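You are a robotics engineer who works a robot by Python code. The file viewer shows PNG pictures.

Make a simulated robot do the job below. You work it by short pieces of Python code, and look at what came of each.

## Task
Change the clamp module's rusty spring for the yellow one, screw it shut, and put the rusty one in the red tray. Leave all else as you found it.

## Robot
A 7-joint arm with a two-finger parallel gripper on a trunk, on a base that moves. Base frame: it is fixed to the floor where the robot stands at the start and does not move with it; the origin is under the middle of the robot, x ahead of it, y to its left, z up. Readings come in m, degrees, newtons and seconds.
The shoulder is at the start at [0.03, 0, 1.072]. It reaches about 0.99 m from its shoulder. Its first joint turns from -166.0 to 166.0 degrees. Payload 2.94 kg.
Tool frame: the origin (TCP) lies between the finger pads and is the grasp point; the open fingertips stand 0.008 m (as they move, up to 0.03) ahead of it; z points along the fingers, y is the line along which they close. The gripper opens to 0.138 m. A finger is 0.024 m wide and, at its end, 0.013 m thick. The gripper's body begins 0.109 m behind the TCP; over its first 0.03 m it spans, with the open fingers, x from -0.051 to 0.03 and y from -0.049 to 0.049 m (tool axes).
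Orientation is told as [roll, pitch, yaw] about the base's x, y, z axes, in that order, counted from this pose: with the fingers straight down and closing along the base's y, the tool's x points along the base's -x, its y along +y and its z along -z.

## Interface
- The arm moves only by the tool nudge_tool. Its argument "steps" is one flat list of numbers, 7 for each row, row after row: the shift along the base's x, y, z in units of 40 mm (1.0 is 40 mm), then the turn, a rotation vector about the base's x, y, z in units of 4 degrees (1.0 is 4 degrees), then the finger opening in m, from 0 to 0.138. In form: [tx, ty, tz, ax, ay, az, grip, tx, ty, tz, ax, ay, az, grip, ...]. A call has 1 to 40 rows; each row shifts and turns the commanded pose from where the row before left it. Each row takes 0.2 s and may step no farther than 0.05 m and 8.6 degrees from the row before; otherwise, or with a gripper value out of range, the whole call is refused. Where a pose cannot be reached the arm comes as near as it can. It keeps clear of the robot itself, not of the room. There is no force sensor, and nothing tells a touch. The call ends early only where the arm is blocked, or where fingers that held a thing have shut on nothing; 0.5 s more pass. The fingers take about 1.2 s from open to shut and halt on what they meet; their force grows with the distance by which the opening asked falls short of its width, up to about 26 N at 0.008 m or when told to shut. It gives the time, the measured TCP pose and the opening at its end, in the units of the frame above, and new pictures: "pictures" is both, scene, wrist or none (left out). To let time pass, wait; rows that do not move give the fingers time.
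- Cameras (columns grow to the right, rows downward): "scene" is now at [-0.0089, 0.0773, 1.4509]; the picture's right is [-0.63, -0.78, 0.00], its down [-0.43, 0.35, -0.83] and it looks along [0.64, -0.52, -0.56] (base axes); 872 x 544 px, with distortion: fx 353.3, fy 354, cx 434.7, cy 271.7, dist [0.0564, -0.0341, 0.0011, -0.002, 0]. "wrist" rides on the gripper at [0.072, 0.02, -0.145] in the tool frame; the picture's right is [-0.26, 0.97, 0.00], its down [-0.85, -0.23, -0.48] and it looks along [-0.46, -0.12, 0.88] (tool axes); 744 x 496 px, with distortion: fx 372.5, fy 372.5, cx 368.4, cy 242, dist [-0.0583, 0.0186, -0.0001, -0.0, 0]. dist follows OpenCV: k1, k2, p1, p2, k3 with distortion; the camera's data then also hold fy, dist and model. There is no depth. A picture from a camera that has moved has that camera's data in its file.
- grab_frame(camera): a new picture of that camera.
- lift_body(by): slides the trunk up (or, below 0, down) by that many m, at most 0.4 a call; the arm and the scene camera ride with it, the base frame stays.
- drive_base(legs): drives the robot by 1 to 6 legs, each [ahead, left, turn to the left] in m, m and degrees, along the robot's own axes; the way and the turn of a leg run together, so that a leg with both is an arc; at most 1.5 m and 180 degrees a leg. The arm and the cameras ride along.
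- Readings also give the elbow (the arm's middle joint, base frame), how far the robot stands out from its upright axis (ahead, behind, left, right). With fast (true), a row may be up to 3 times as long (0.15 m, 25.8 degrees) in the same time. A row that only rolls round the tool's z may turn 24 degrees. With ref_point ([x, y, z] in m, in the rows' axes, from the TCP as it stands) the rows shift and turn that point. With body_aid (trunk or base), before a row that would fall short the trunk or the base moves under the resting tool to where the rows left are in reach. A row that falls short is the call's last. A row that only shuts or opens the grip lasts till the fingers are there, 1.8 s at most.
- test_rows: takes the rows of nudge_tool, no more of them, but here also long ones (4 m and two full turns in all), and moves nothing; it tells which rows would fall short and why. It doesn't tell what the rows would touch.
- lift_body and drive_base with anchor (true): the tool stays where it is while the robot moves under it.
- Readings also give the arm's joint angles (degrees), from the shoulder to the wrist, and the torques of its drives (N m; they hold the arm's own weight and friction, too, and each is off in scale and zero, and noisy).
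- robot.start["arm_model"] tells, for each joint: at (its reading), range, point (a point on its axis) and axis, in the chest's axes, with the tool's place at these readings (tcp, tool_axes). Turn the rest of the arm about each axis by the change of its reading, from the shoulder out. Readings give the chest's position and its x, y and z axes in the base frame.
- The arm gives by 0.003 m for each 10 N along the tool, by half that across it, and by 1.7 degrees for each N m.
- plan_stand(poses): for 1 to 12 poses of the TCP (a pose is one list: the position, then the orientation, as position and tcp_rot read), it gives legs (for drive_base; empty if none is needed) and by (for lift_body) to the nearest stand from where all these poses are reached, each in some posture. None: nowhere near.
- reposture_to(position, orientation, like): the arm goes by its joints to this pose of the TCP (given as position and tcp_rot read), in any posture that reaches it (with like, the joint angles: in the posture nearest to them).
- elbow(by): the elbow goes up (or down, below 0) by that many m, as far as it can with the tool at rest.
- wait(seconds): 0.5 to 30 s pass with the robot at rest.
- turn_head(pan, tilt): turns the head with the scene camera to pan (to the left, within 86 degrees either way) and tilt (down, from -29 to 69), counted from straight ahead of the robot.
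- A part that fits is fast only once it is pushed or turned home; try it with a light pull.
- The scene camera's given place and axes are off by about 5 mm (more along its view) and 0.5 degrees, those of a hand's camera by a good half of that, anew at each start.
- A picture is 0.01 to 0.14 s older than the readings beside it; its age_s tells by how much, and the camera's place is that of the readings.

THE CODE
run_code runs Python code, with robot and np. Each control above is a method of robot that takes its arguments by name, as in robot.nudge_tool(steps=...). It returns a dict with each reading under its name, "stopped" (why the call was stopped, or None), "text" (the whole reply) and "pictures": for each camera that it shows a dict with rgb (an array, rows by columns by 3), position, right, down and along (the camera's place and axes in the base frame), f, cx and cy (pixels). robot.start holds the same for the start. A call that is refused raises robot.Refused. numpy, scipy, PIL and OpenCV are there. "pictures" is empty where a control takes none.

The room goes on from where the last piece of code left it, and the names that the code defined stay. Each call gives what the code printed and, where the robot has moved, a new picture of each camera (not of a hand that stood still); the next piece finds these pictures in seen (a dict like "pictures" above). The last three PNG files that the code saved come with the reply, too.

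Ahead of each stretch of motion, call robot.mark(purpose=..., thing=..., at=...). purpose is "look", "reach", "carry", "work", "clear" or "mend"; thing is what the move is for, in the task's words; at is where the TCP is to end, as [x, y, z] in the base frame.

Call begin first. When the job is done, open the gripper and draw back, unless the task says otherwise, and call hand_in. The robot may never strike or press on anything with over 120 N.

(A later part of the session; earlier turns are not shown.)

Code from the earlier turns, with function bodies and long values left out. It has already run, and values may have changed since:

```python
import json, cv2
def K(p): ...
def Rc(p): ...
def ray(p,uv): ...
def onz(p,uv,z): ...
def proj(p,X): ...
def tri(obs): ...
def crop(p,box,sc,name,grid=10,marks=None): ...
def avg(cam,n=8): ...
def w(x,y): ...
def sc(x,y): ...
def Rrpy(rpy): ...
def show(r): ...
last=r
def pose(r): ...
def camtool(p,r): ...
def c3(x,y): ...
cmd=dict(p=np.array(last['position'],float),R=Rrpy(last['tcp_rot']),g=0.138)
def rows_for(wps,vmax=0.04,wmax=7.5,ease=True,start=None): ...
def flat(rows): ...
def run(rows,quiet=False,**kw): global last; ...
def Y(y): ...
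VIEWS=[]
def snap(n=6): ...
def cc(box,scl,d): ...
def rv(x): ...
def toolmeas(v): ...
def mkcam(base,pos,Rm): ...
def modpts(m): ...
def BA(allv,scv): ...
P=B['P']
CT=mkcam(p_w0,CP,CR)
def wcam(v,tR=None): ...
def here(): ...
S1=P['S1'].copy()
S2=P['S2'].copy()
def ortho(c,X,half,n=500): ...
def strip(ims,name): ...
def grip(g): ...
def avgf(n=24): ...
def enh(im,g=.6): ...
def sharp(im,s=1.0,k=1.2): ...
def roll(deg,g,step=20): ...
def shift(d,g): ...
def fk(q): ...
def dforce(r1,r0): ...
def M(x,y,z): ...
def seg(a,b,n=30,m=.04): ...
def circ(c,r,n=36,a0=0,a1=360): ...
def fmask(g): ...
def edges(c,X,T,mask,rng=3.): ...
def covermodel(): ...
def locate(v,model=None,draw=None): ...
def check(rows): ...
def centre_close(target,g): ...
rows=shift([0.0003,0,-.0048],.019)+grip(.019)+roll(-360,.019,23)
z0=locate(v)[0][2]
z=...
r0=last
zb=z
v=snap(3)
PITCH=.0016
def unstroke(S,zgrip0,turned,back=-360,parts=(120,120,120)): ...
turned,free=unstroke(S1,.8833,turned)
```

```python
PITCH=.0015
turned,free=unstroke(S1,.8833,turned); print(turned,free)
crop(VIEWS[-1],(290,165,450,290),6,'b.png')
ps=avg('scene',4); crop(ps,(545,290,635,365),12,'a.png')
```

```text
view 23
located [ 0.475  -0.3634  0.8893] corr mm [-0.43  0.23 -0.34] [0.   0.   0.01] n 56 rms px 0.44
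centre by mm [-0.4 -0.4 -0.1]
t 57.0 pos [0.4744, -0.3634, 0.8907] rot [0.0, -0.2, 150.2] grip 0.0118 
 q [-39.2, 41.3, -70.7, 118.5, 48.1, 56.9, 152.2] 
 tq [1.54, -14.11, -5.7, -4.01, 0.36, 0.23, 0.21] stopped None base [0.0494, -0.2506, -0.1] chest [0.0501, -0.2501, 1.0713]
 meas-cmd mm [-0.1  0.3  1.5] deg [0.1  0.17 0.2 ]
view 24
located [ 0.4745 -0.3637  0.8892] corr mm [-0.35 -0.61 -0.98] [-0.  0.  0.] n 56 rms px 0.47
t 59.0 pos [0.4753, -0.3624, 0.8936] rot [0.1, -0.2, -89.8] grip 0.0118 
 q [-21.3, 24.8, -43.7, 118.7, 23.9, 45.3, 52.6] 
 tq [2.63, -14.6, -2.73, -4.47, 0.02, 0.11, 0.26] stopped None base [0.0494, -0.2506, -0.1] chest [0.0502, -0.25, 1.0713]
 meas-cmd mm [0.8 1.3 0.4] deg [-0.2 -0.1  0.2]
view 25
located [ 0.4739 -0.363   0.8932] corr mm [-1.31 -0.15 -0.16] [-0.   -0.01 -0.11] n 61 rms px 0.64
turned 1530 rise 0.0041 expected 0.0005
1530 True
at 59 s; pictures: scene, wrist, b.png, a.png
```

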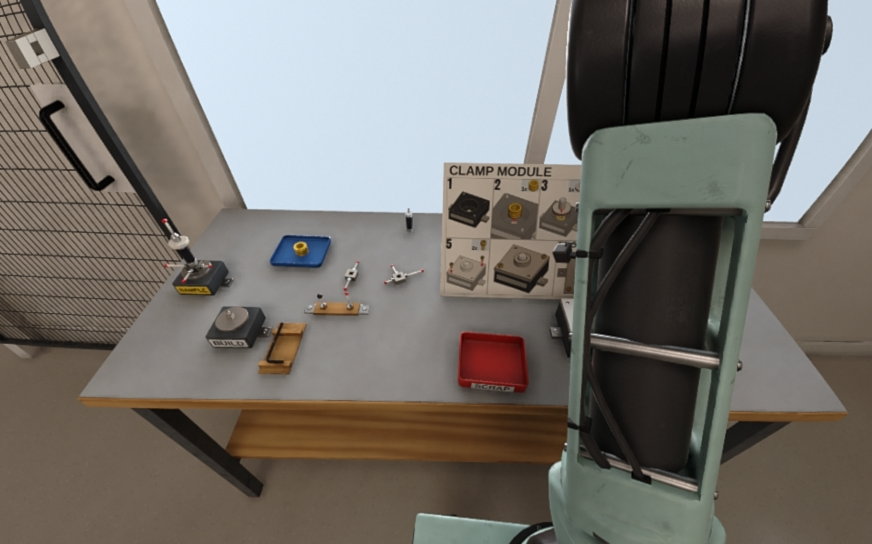

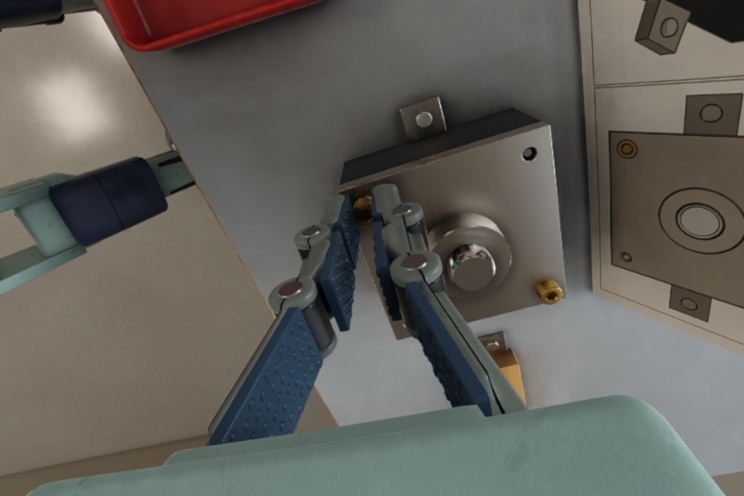

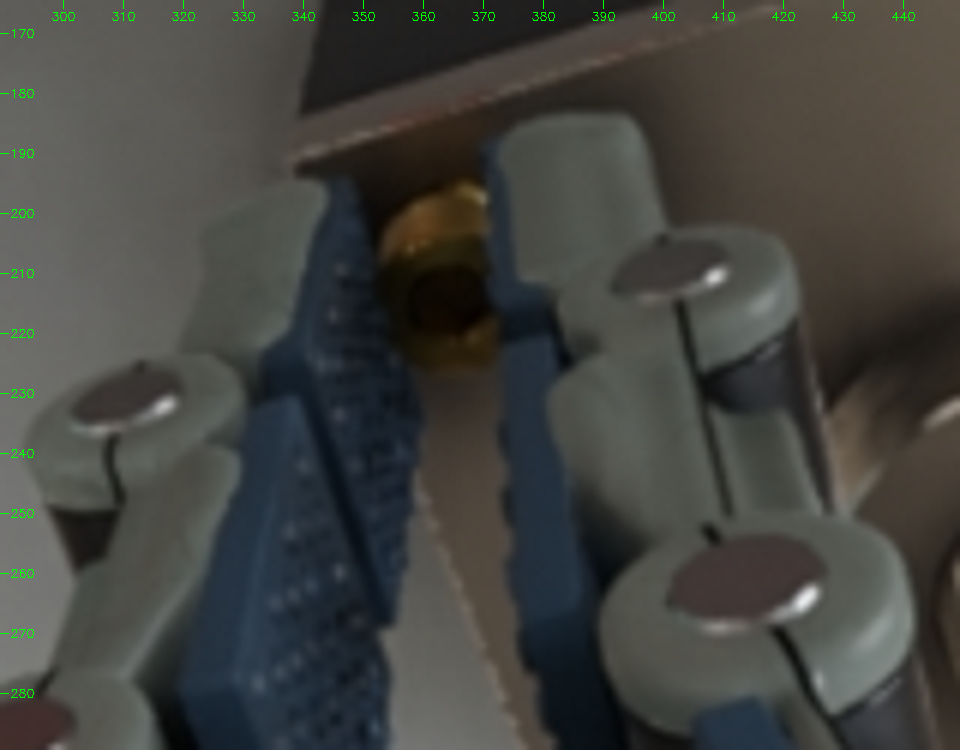

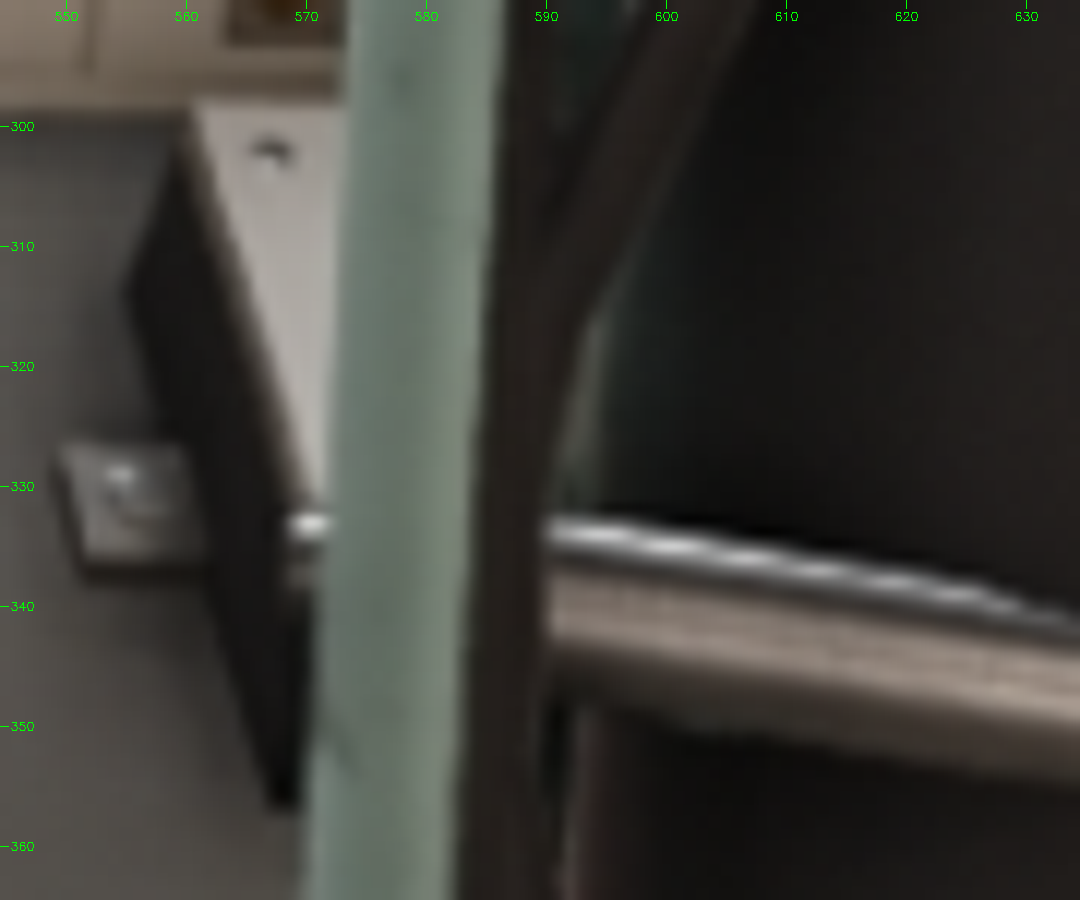

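```python
H1=P['H1'].copy();H2=P['H2'].copy()
robot.mark(purpose='carry',thing='near screw to the screw rack',at=[H1[0],H1[1],0.849])
run(rows_for([([S1[0],S1[1]-.0005,.915],Y(-90),0)],vmax=.008,ease=False)+rows_for([([S1[0],S1[1]-.01,.937],Y(-90),0),([.50,-.46,.937],Y(-110),0),([H1[0]-.008,H1[1]+.02,.915],Y(-130),0),([H1[0],H1[1],.882],Y(-135),0)],start=(np.array([S1[0],S1[1]-.0005,.915]),Y(-90),0)))
v=snap(); c=wcam(v); print(toolmeas(v)[0])
crop(v,(270,120,500,290),6,'a.png',marks=proj(c,[H1,H2,P['T3']]))
```

```text
t 61.7 pos [0.5413, -0.5692, 0.88] rot [0.0, 0.1, -134.7] grip 0.0118 
 q [4.4, 49.2, -47.6, 85.7, 39.1, 62.6, 74.1] 
 tq [1.86, -20.42, -5.99, -4.87, 0.17, 0.05, 0.21] stopped None base [0.0494, -0.2506, -0.1] chest [0.0501, -0.2499, 1.0715]
 meas-cmd mm [-1.8  0.5 -2. ] deg [ 0.07 -0.07  0.3 ]
view 26
[ 0.5423 -0.5687  0.8804]
at 62 s; pictures: scene, wrist, a.png
```

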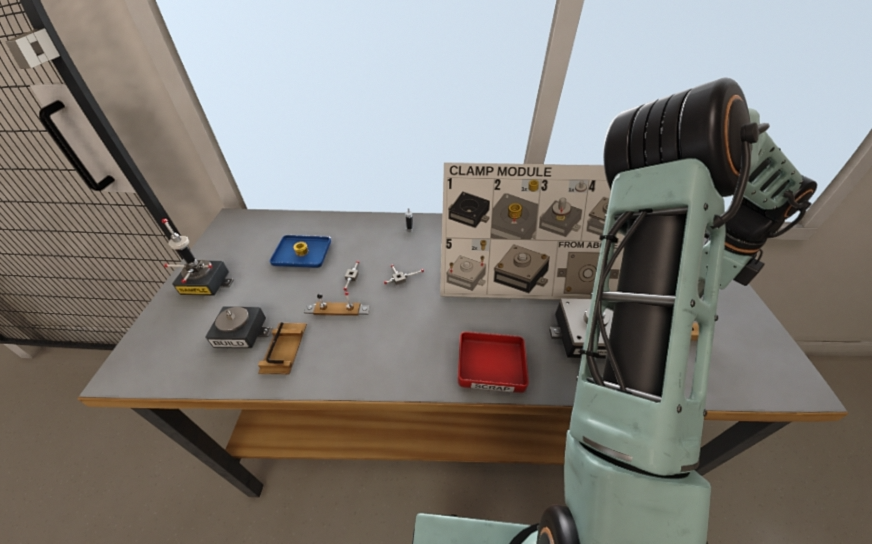

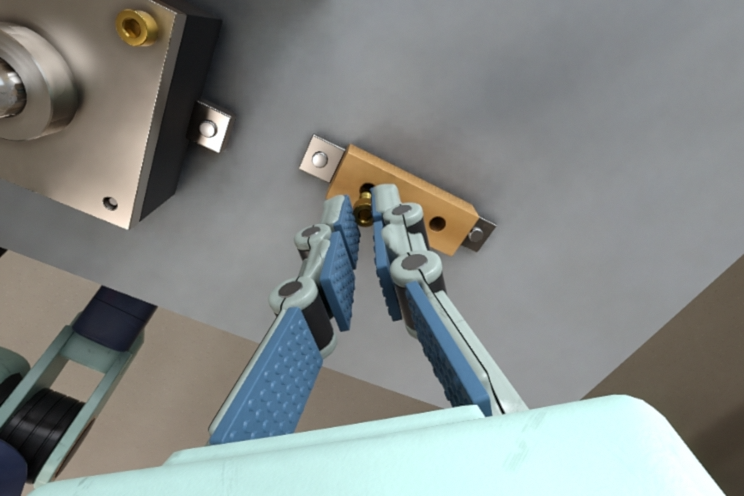

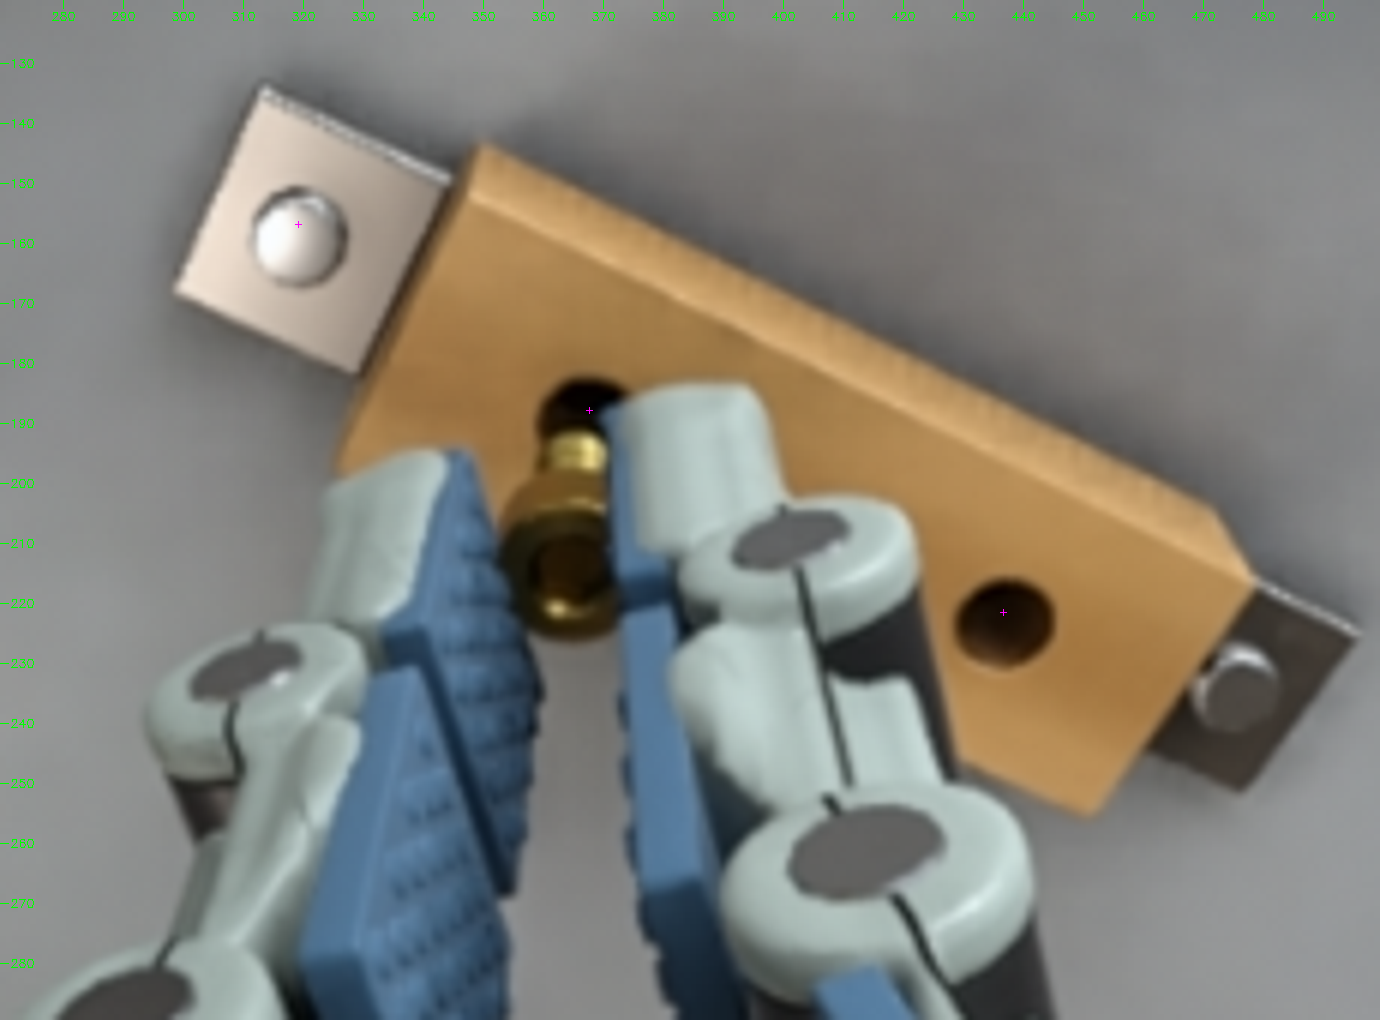

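```python
v=VIEWS[-1]
v['pts']=cc((270,120),6,dict(H1=(589,423),H2=(1005,623),T3=(298,240)))
t,R=toolmeas(v); c=wcam(v)
for k in('H1','H2'):
    X=onz(c,v['pts'][k],.817); print(k,X,'in tool',R.T@(X-t))
t2,R2=locate(v); c2=wcam(v,(t2,R2))
for k in('H1','H2'):
    X=onz(c2,v['pts'][k],.817); print(k,X,'in tool',R2.T@(X-t2))
print('screw top in tool',onz(CT,(364.3,214.6),.0235))
mk=[proj(CT,circ([0.0004,0,z],r_,24)[0]) for z,r_ in[(.0235,.0061),(.031,.0061),(.045,.0035)]]
crop(v,(335,170,395,235),20,'a.png',marks=np.vstack(mk+[proj(c,circ(onz(c,v['pts']['H1'],.817),.005,24)[0])]))
```

```text
H1 [ 0.5419 -0.5704  0.817 ] in tool [-0.0016  0.0008  0.0634]
H2 [ 0.5449 -0.6185  0.817 ] in tool [-0.0337  0.0368  0.0633]
located [ 0.5421 -0.5676  0.8804] corr mm [-0.19  1.12 -0.01] [ 0.   -0.01  0.01] n 44 rms px 0.24
H1 [ 0.5417 -0.5693  0.817 ] in tool [-0.0016  0.0008  0.0634]
H2 [ 0.5447 -0.6174  0.817 ] in tool [-0.0337  0.0368  0.0633]
screw top in tool [0.0008 0.0001 0.0235]
at 62 s; pictures: a.png
```

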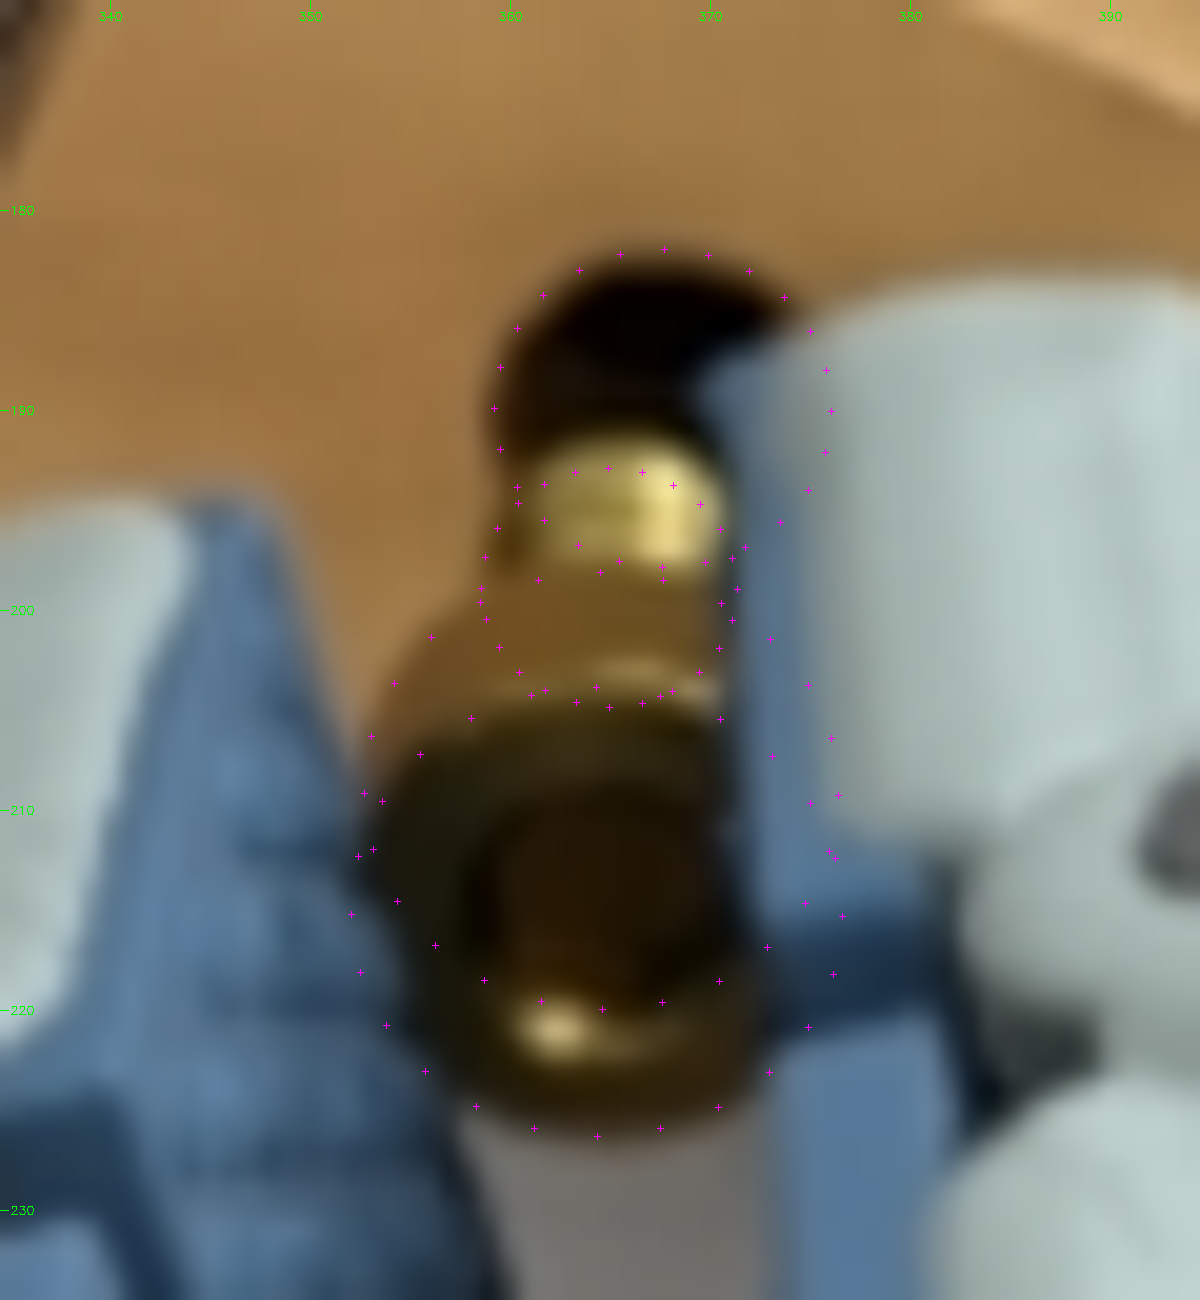

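```python
def rel(d,g=None,vmax=.008,**kw):
    return run(rows_for([(cmd['p']+np.array(d),cmd['R'],cmd['g'] if g is None else g)],vmax=vmax),**kw)
def blob(c,X,r,dark=True):
    """centre of a dark round hole near X, on X's plane"""
    n=160;half=r*1.8;X=np.array(X,float)
    for it in range(2):
        im=ortho(c,X,half,n).astype(float).sum(-1);g=np.linspace(half,-half,n);xx,yy=np.meshgrid(g,g,indexing='ij');rr=np.hypot(xx,yy)
        bg=np.median(im[(rr>r*1.4)&(rr<half)]);fg=np.median(im[rr<r*.7]);m=((im<(bg+fg)/2)&(rr<half)).astype(np.uint8)
        nl,lab=cv2.connectedComponents(m);m=lab==lab[n//2,n//2]
        X=X+[xx[m].mean(),yy[m].mean(),0]
    return X,np.sqrt(m.sum()/np.pi)*2*half/(n-1)
H1=np.array([.5417,-.5693,.817]);H2=np.array([.5447,-.6174,.817]); dH=H1-H2
d=R@np.array([-.0022,.0007,0]); rel([d[0],d[1],-.0125])
v=snap(); t,R=toolmeas(v); c=wcam(v); X,r_=blob(c,H2,.005); print(X,r_,'H1 in tool',R.T@(X+dH-t))
crop(v,(270,120,500,290),6,'a.png',marks=proj(c,[X,X+dH]))
```

```text
t 62.8 pos [0.5418, -0.569, 0.8697] rot [-0.1, 0.1, -134.6] grip 0.0118 
 q [5.0, 50.1, -46.9, 85.8, 39.7, 61.6, 73.5] 
 tq [2.31, -20.12, -5.33, -5.63, 0.2, 0.15, 0.26] stopped None base [0.0494, -0.2506, -0.1] chest [0.0502, -0.25, 1.0715]
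 meas-cmd mm [-0.2  2.8  0.2] deg [0.14 0.   0.4 ]
view 27
[ 0.5451 -0.6166  0.817 ] 0.00491761519358074 H1 in tool [ 0.0009 -0.0002  0.0518]
at 63 s; pictures: scene, wrist, a.png
```

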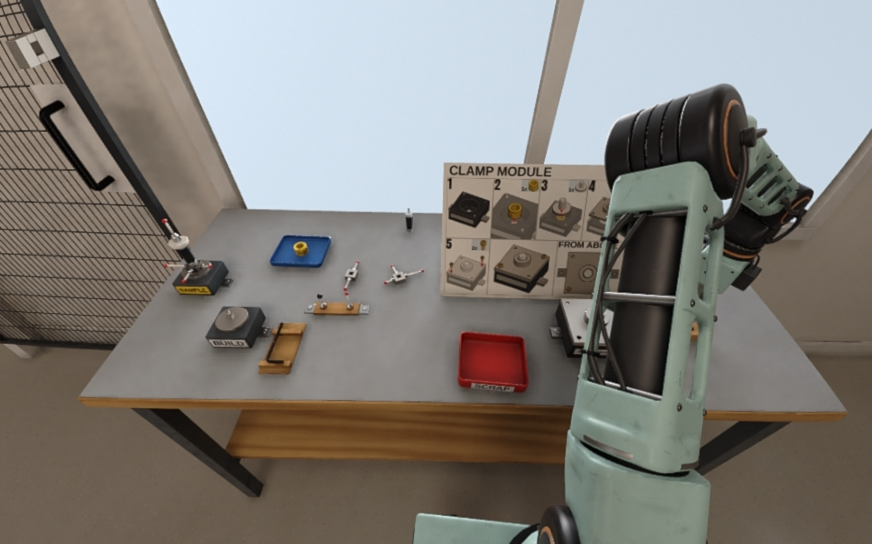

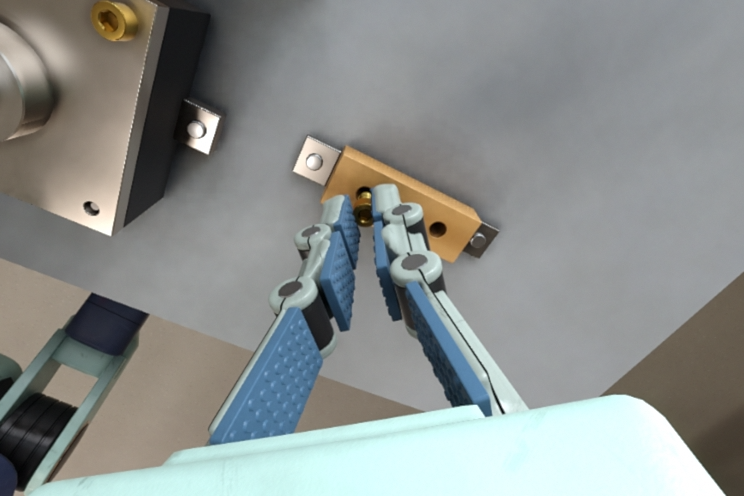

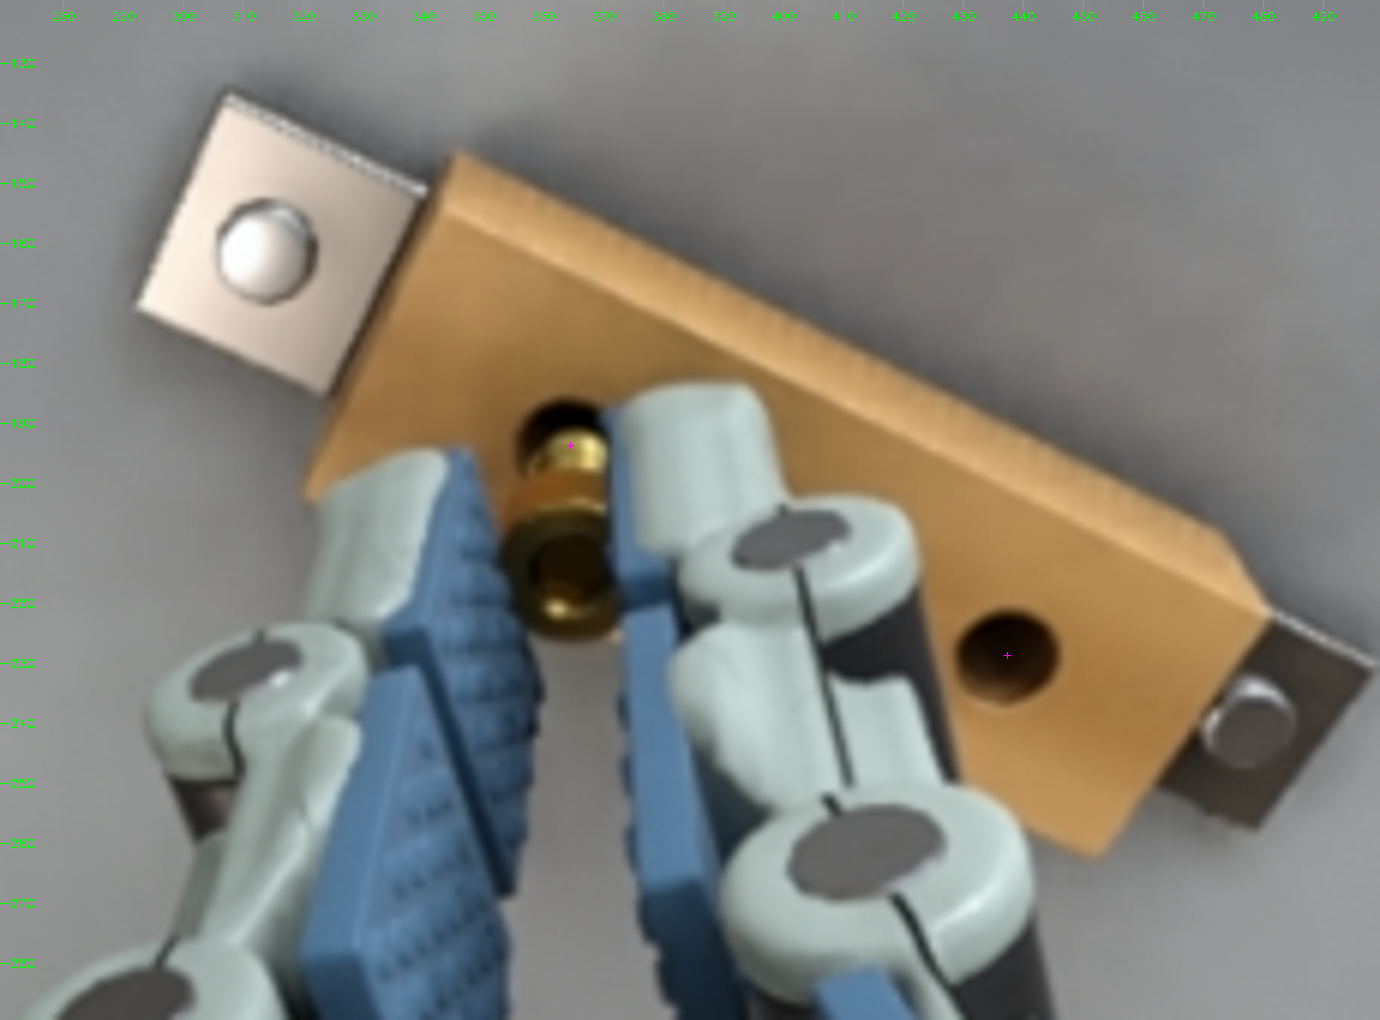

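```python
r0=last
rel([0,0,-.015],vmax=.006); F=dforce(last,r0); print(F)
if F[2]>-4:
    rel([0,0,-.005],vmax=.003); F=dforce(last,r0); print(F)
v=snap(); t,R=toolmeas(v); c=wcam(v); X,r_=blob(c,H2,.005); print(t,X,r_,'H1 in tool',R.T@(X+dH-t))
crop(v,(270,120,500,290),6,'a.png',marks=proj(c,[X,X+dH]))
```

```text
t 63.9 pos [0.5429, -0.572, 0.8541] rot [-0.1, 0.1, -134.7] grip 0.0118 
 q [5.6, 51.4, -45.9, 85.8, 40.5, 60.2, 73.1] 
 tq [2.61, -21.21, -5.49, -4.83, 0.11, 0.05, 0.22] stopped None base [0.0494, -0.2506, -0.1] chest [0.0502, -0.25, 1.0714]
 meas-cmd mm [ 0.9 -0.2 -0.4] deg [0.14 0.   0.3 ]
[-0.3 -0.3  0.6]
t 64.7 pos [0.5426, -0.5699, 0.8505] rot [-0.1, 0.1, -134.6] grip 0.0118 
 q [5.6, 51.6, -45.8, 86.1, 40.6, 59.7, 73.0] 
 tq [2.67, -19.8, -5.09, -3.99, 0.24, -0.03, 0.18] stopped None base [0.0494, -0.2506, -0.1] chest [0.0501, -0.2499, 1.0715]
 meas-cmd mm [0.6 1.9 1. ] deg [0.14 0.   0.4 ]
[ 0.  -0.5 -2.5]
view 28
[ 0.5432 -0.5704  0.8506] [ 0.5456 -0.6178  0.817 ] 0.004926317843886129 H1 in tool [-0.0001 -0.001   0.0336]
at 65 s; pictures: scene, wrist, a.png
```

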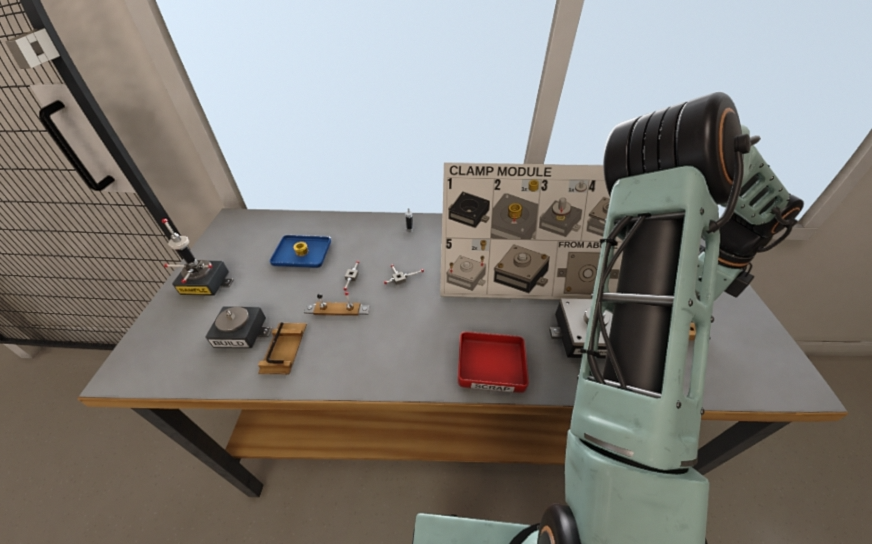

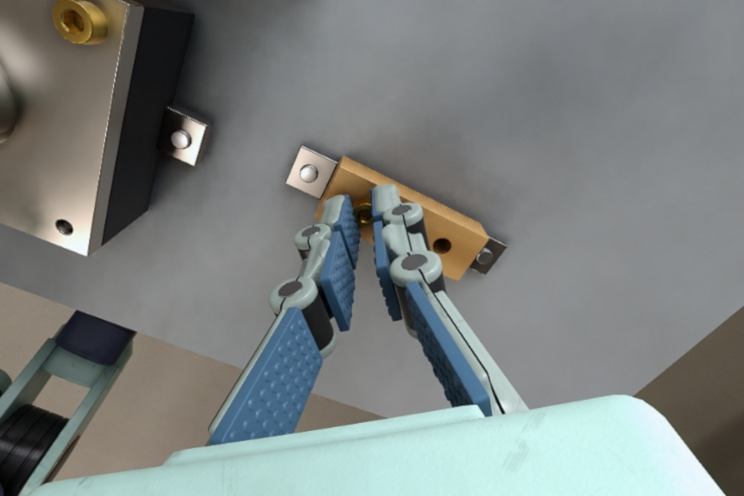

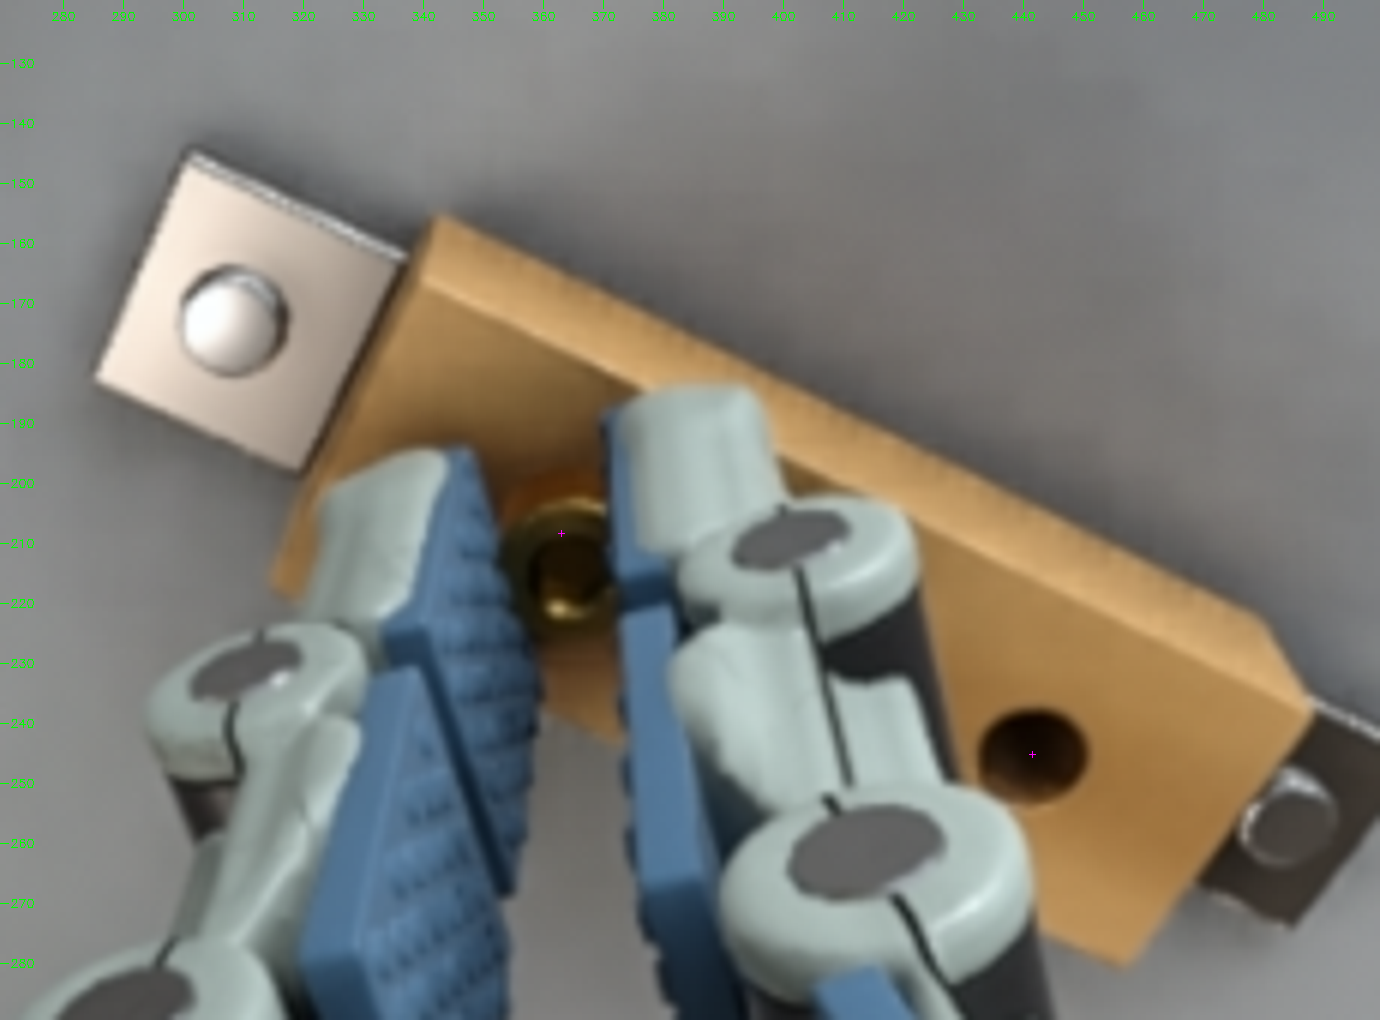

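```python
ZRACK1=0.8506
robot.mark(purpose='clear',thing='near screw in the rack',at=[H1[0],H1[1],0.87])
run(grip(.022),quiet=True)
cmd['p']=np.array([.5425,-.570,.8500])
robot.mark(purpose='reach',thing='far screw of the clamp module',at=[S2[0],S2[1],0.8833])
rows=rows_for([([H1[0],H1[1],.875],Y(-135),.022),([.55,-.55,.91],Y(-155),.022),([S2[0],S2[1]-.005,.91],Y(-210),.022),([S2[0],S2[1],.897],Y(-220),.022)],wmax=8.4,vmax=.03)
check(rows); run(rows)
v=snap(); t,R=locate(v); c=wcam(v,(t,R))
crop(v,(290,165,450,290),6,'a.png',marks=np.r_[proj(c,[S2]),proj(CT,[[0,0,t[2]-S2[2]]])])
```

```text
t 68.1 pos [0.567, -0.4455, 0.8983] rot [0.2, 0.0, 140.4] grip 0.0219 
 q [-20.7, 53.5, -66.6, 93.9, 52.1, 68.9, 161.3] 
 tq [2.5, -19.24, -7.48, -4.05, 0.01, 0.23, 0.18] stopped None base [0.0494, -0.2506, -0.1] chest [0.0501, -0.25, 1.0711]
 meas-cmd mm [-0.7  0.1  1.3] deg [-0.15  0.13  0.4 ]
view 29
located [ 0.5669 -0.4462  0.897 ] corr mm [-0.73 -0.7  -0.12] [-0.01  0.    0.  ] n 8 rms px 0.24
at 68 s; pictures: scene, wrist, a.png
```

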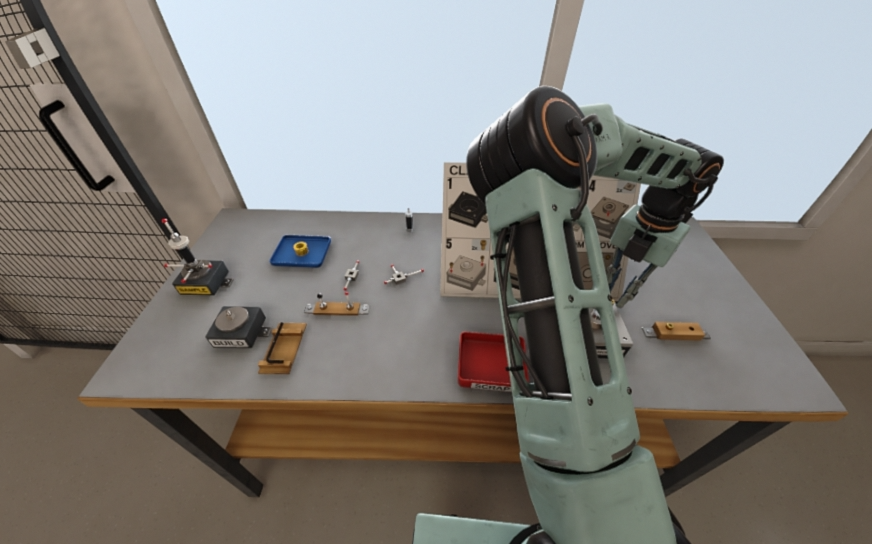

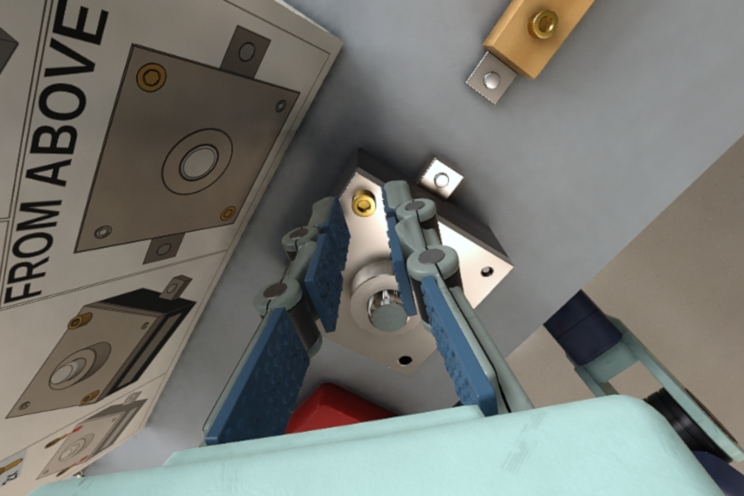

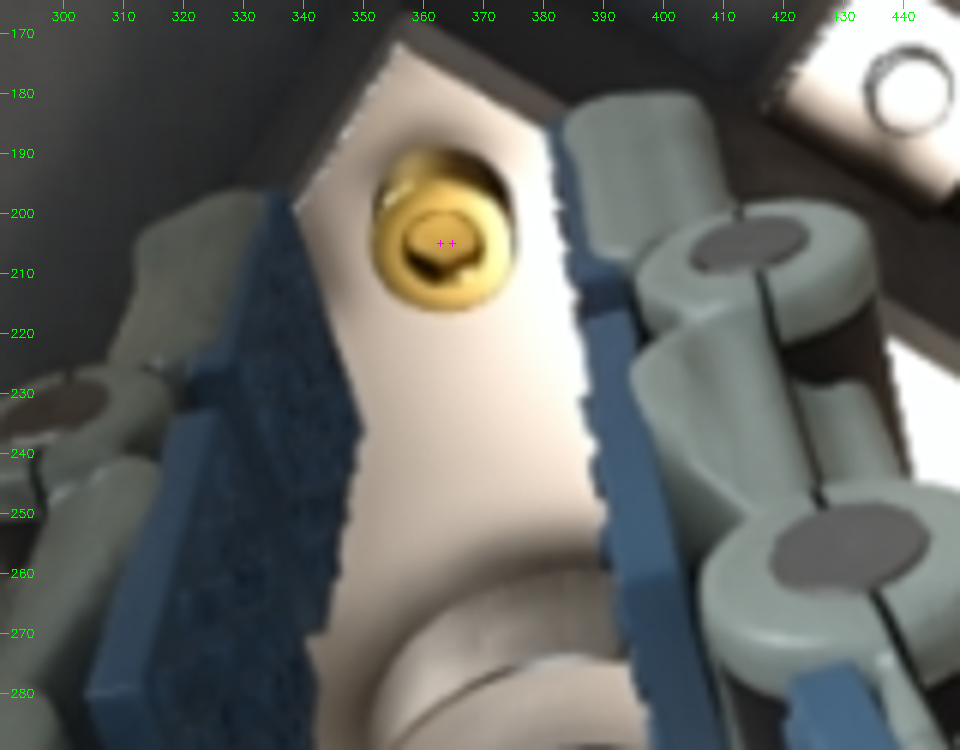

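```python
def hullc(pts):
    h=cv2.convexHull(np.array(pts,np.float32)); m=cv2.moments(h); return np.array([m['m10'],m['m01']])/m['m00'],m['m00']
def gold(c,top):
    """screw head top centre, from its gold outline"""
    top=np.array(top,float)
    def pred(X): return hullc(np.vstack([proj(c,circ(X,.0061)[0]),proj(c,circ(X-[0,0,.0075],.0061)[0])]))
    u0,a0=pred(top); x0,y0=(u0-22).astype(int); k=4
    im=cv2.resize(c['rgb'][y0:y0+45,x0:x0+45],None,fx=k,fy=k,interpolation=cv2.INTER_CUBIC); h=cv2.cvtColor(im,cv2.COLOR_RGB2HSV)
    m=((h[...,0]>=15)&(h[...,0]<=35)&(h[...,1]>105)).astype(np.uint8); m=cv2.morphologyEx(m,cv2.MORPH_CLOSE,np.ones((9,9)))
    nl,lab,st,_=cv2.connectedComponentsWithStats(m); j=1+st[1:,4].argmax(); yy,xx=np.nonzero(lab==j)
    u,a=hullc(np.c_[x0+(xx+.5)/k-.5,y0+(yy+.5)/k-.5])
    X=onz(c,proj(c,top)[0]+u-u0,top[2]); print('gold',X,'area ratio',round(a/a0,2)); return X,a/a0
gold(c,S2); print(onz(c,(363.2,205.3),S2[2])); gold(wcam(VIEWS[3],VIEWS[3]['tR']),S1)
S2ref=v
d=S2-t; rel([d[0],d[1],.8834-t[2]],g=.019)
v=snap(); t,R=toolmeas(v); c=wcam(v); X,_=gold(c,S2); print(t,'in tool',R.T@(X-t)); locate(v)
crop(v,(290,165,450,290),6,'a.png',marks=np.r_[proj(c,[X]),proj(CT,[[0,0,t[2]-S2[2]]])])
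for a in(370,385,400): print(a,robot.test_rows(steps=flat(roll(a,0)))['text'])
```

```text
gold [ 0.5678 -0.4454  0.8598] area ratio 0.96
[ 0.5676 -0.4457  0.8598]
gold [ 0.4746 -0.3637  0.8598] area ratio 0.99
t 69.1 pos [0.5683, -0.4456, 0.8817] rot [0.1, 0.0, 140.0] grip 0.0189 
 q [-20.2, 54.6, -65.5, 94.2, 53.1, 67.6, 161.3] 
 tq [1.76, -19.08, -7.28, -3.15, 0.07, 0.1, 0.23] stopped None base [0.0494, -0.2506, -0.1] chest [0.0502, -0.25, 1.0712]
 meas-cmd mm [-0.2 -0.5 -1.7] deg [-0.08  0.06 -0.  ]
view 30
gold [ 0.5689 -0.4453  0.8598] area ratio 1.01
[ 0.5689 -0.4457  0.8822] in tool [-0.0003 -0.0004  0.0224]
located [ 0.5678 -0.446   0.8824] corr mm [-1.02 -0.29  0.19] [ 0.    0.01 -0.  ] n 5 rms px 0.55
370 every row is in reach
385 every row is in reach
400 every row is in reach
at 69 s; pictures: scene, wrist, a.png
```

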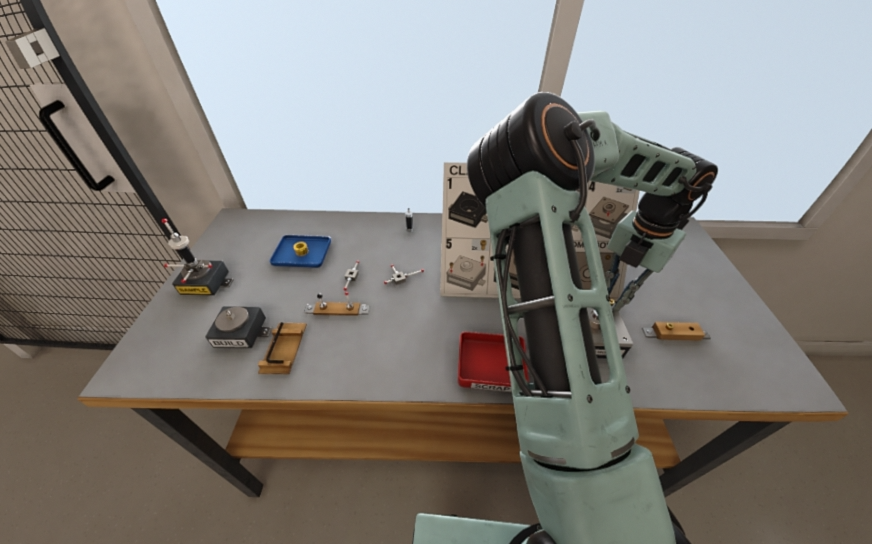

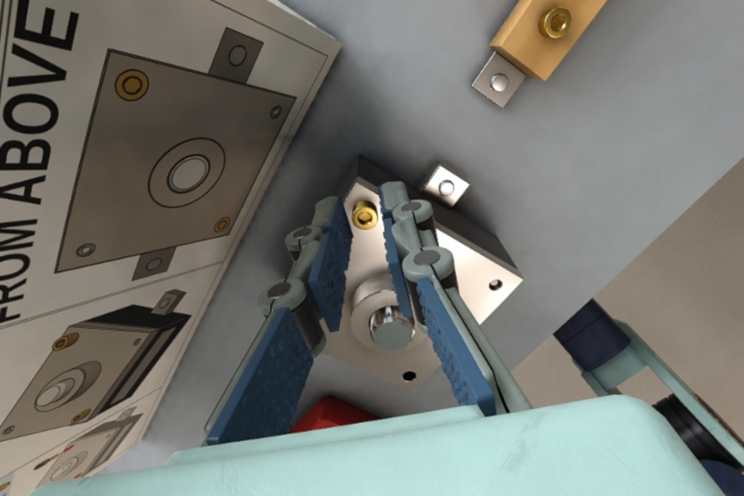

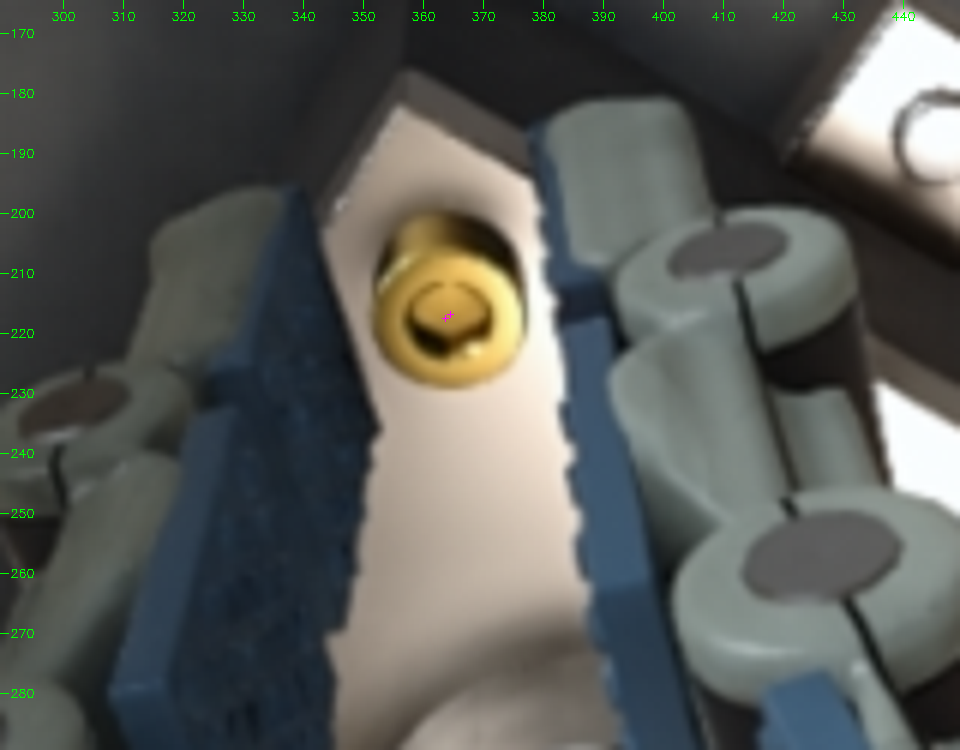

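```python
S2ref=VIEWS[-1]
robot.mark(purpose='work',thing='far screw of the clamp module',at=[S2[0],S2[1],0.892])
cmd['p']=np.array([S2[0],S2[1],.8826])
run(shift([0,0,.0006],.019)+grip(0)+shift([0,0,.0016],0)+roll(380,0)); turned2=380
v=snap(3); crop(v,(290,165,450,290),6,'a.png'); print(toolmeas(v)[0])
assert not last['stopped']
run(grip(.019)+roll(-380,.019,23))
v=snap(); t,R=toolmeas(v); c=wcam(v); X,_=gold(c,S2+[0,0,PITCH*turned2/360]); print(t,'in tool',R.T@(X-t)); locate(v)
crop(v,(290,165,450,290),6,'b.png',marks=np.r_[proj(c,[X]),proj(CT,[[0,0,t[2]-X[2]]])])
```

```text
t 74.4 pos [0.5688, -0.4468, 0.8847] rot [0.1, -0.1, 160.7] grip 0.0128 
 q [37.4, 36.4, 21.7, 94.2, -16.2, 52.6, -170.3] 
 tq [3.15, -22.26, 1.58, -7.32, -0.37, -0.55, 0.29] stopped None base [0.0494, -0.2506, -0.1] chest [0.0496, -0.2491, 1.071]
 meas-cmd mm [ 1.1 -1.2 -0.1] deg [-0.06  0.13  0.7 ]
view 31
[ 0.569  -0.4464  0.8846]
t 79.0 pos [0.5666, -0.4473, 0.8855] rot [-0.3, 0.0, 140.4] grip 0.0192 
 q [-17.5, 50.6, -60.1, 94.4, 48.3, 64.5, 163.4] 
 tq [2.44, -19.09, -6.54, -4.33, 0.14, 0.08, 0.27] stopped None base [0.0494, -0.2506, -0.1] chest [0.0495, -0.2491, 1.0715]
 meas-cmd mm [-1.1 -1.7  0.7] deg [ 0.23 -0.19  0.4 ]
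view 32
gold [ 0.5678 -0.4464  0.8614] area ratio 1.09
[ 0.5673 -0.4471  0.8853] in tool [ 0.     -0.0007  0.0239]
located [ 0.5673 -0.4468  0.8854] corr mm [0.06 0.25 0.1 ] [ 0.  0. -0.] n 6 rms px 0.11
at 79 s; pictures: scene, wrist, a.png, b.png
```

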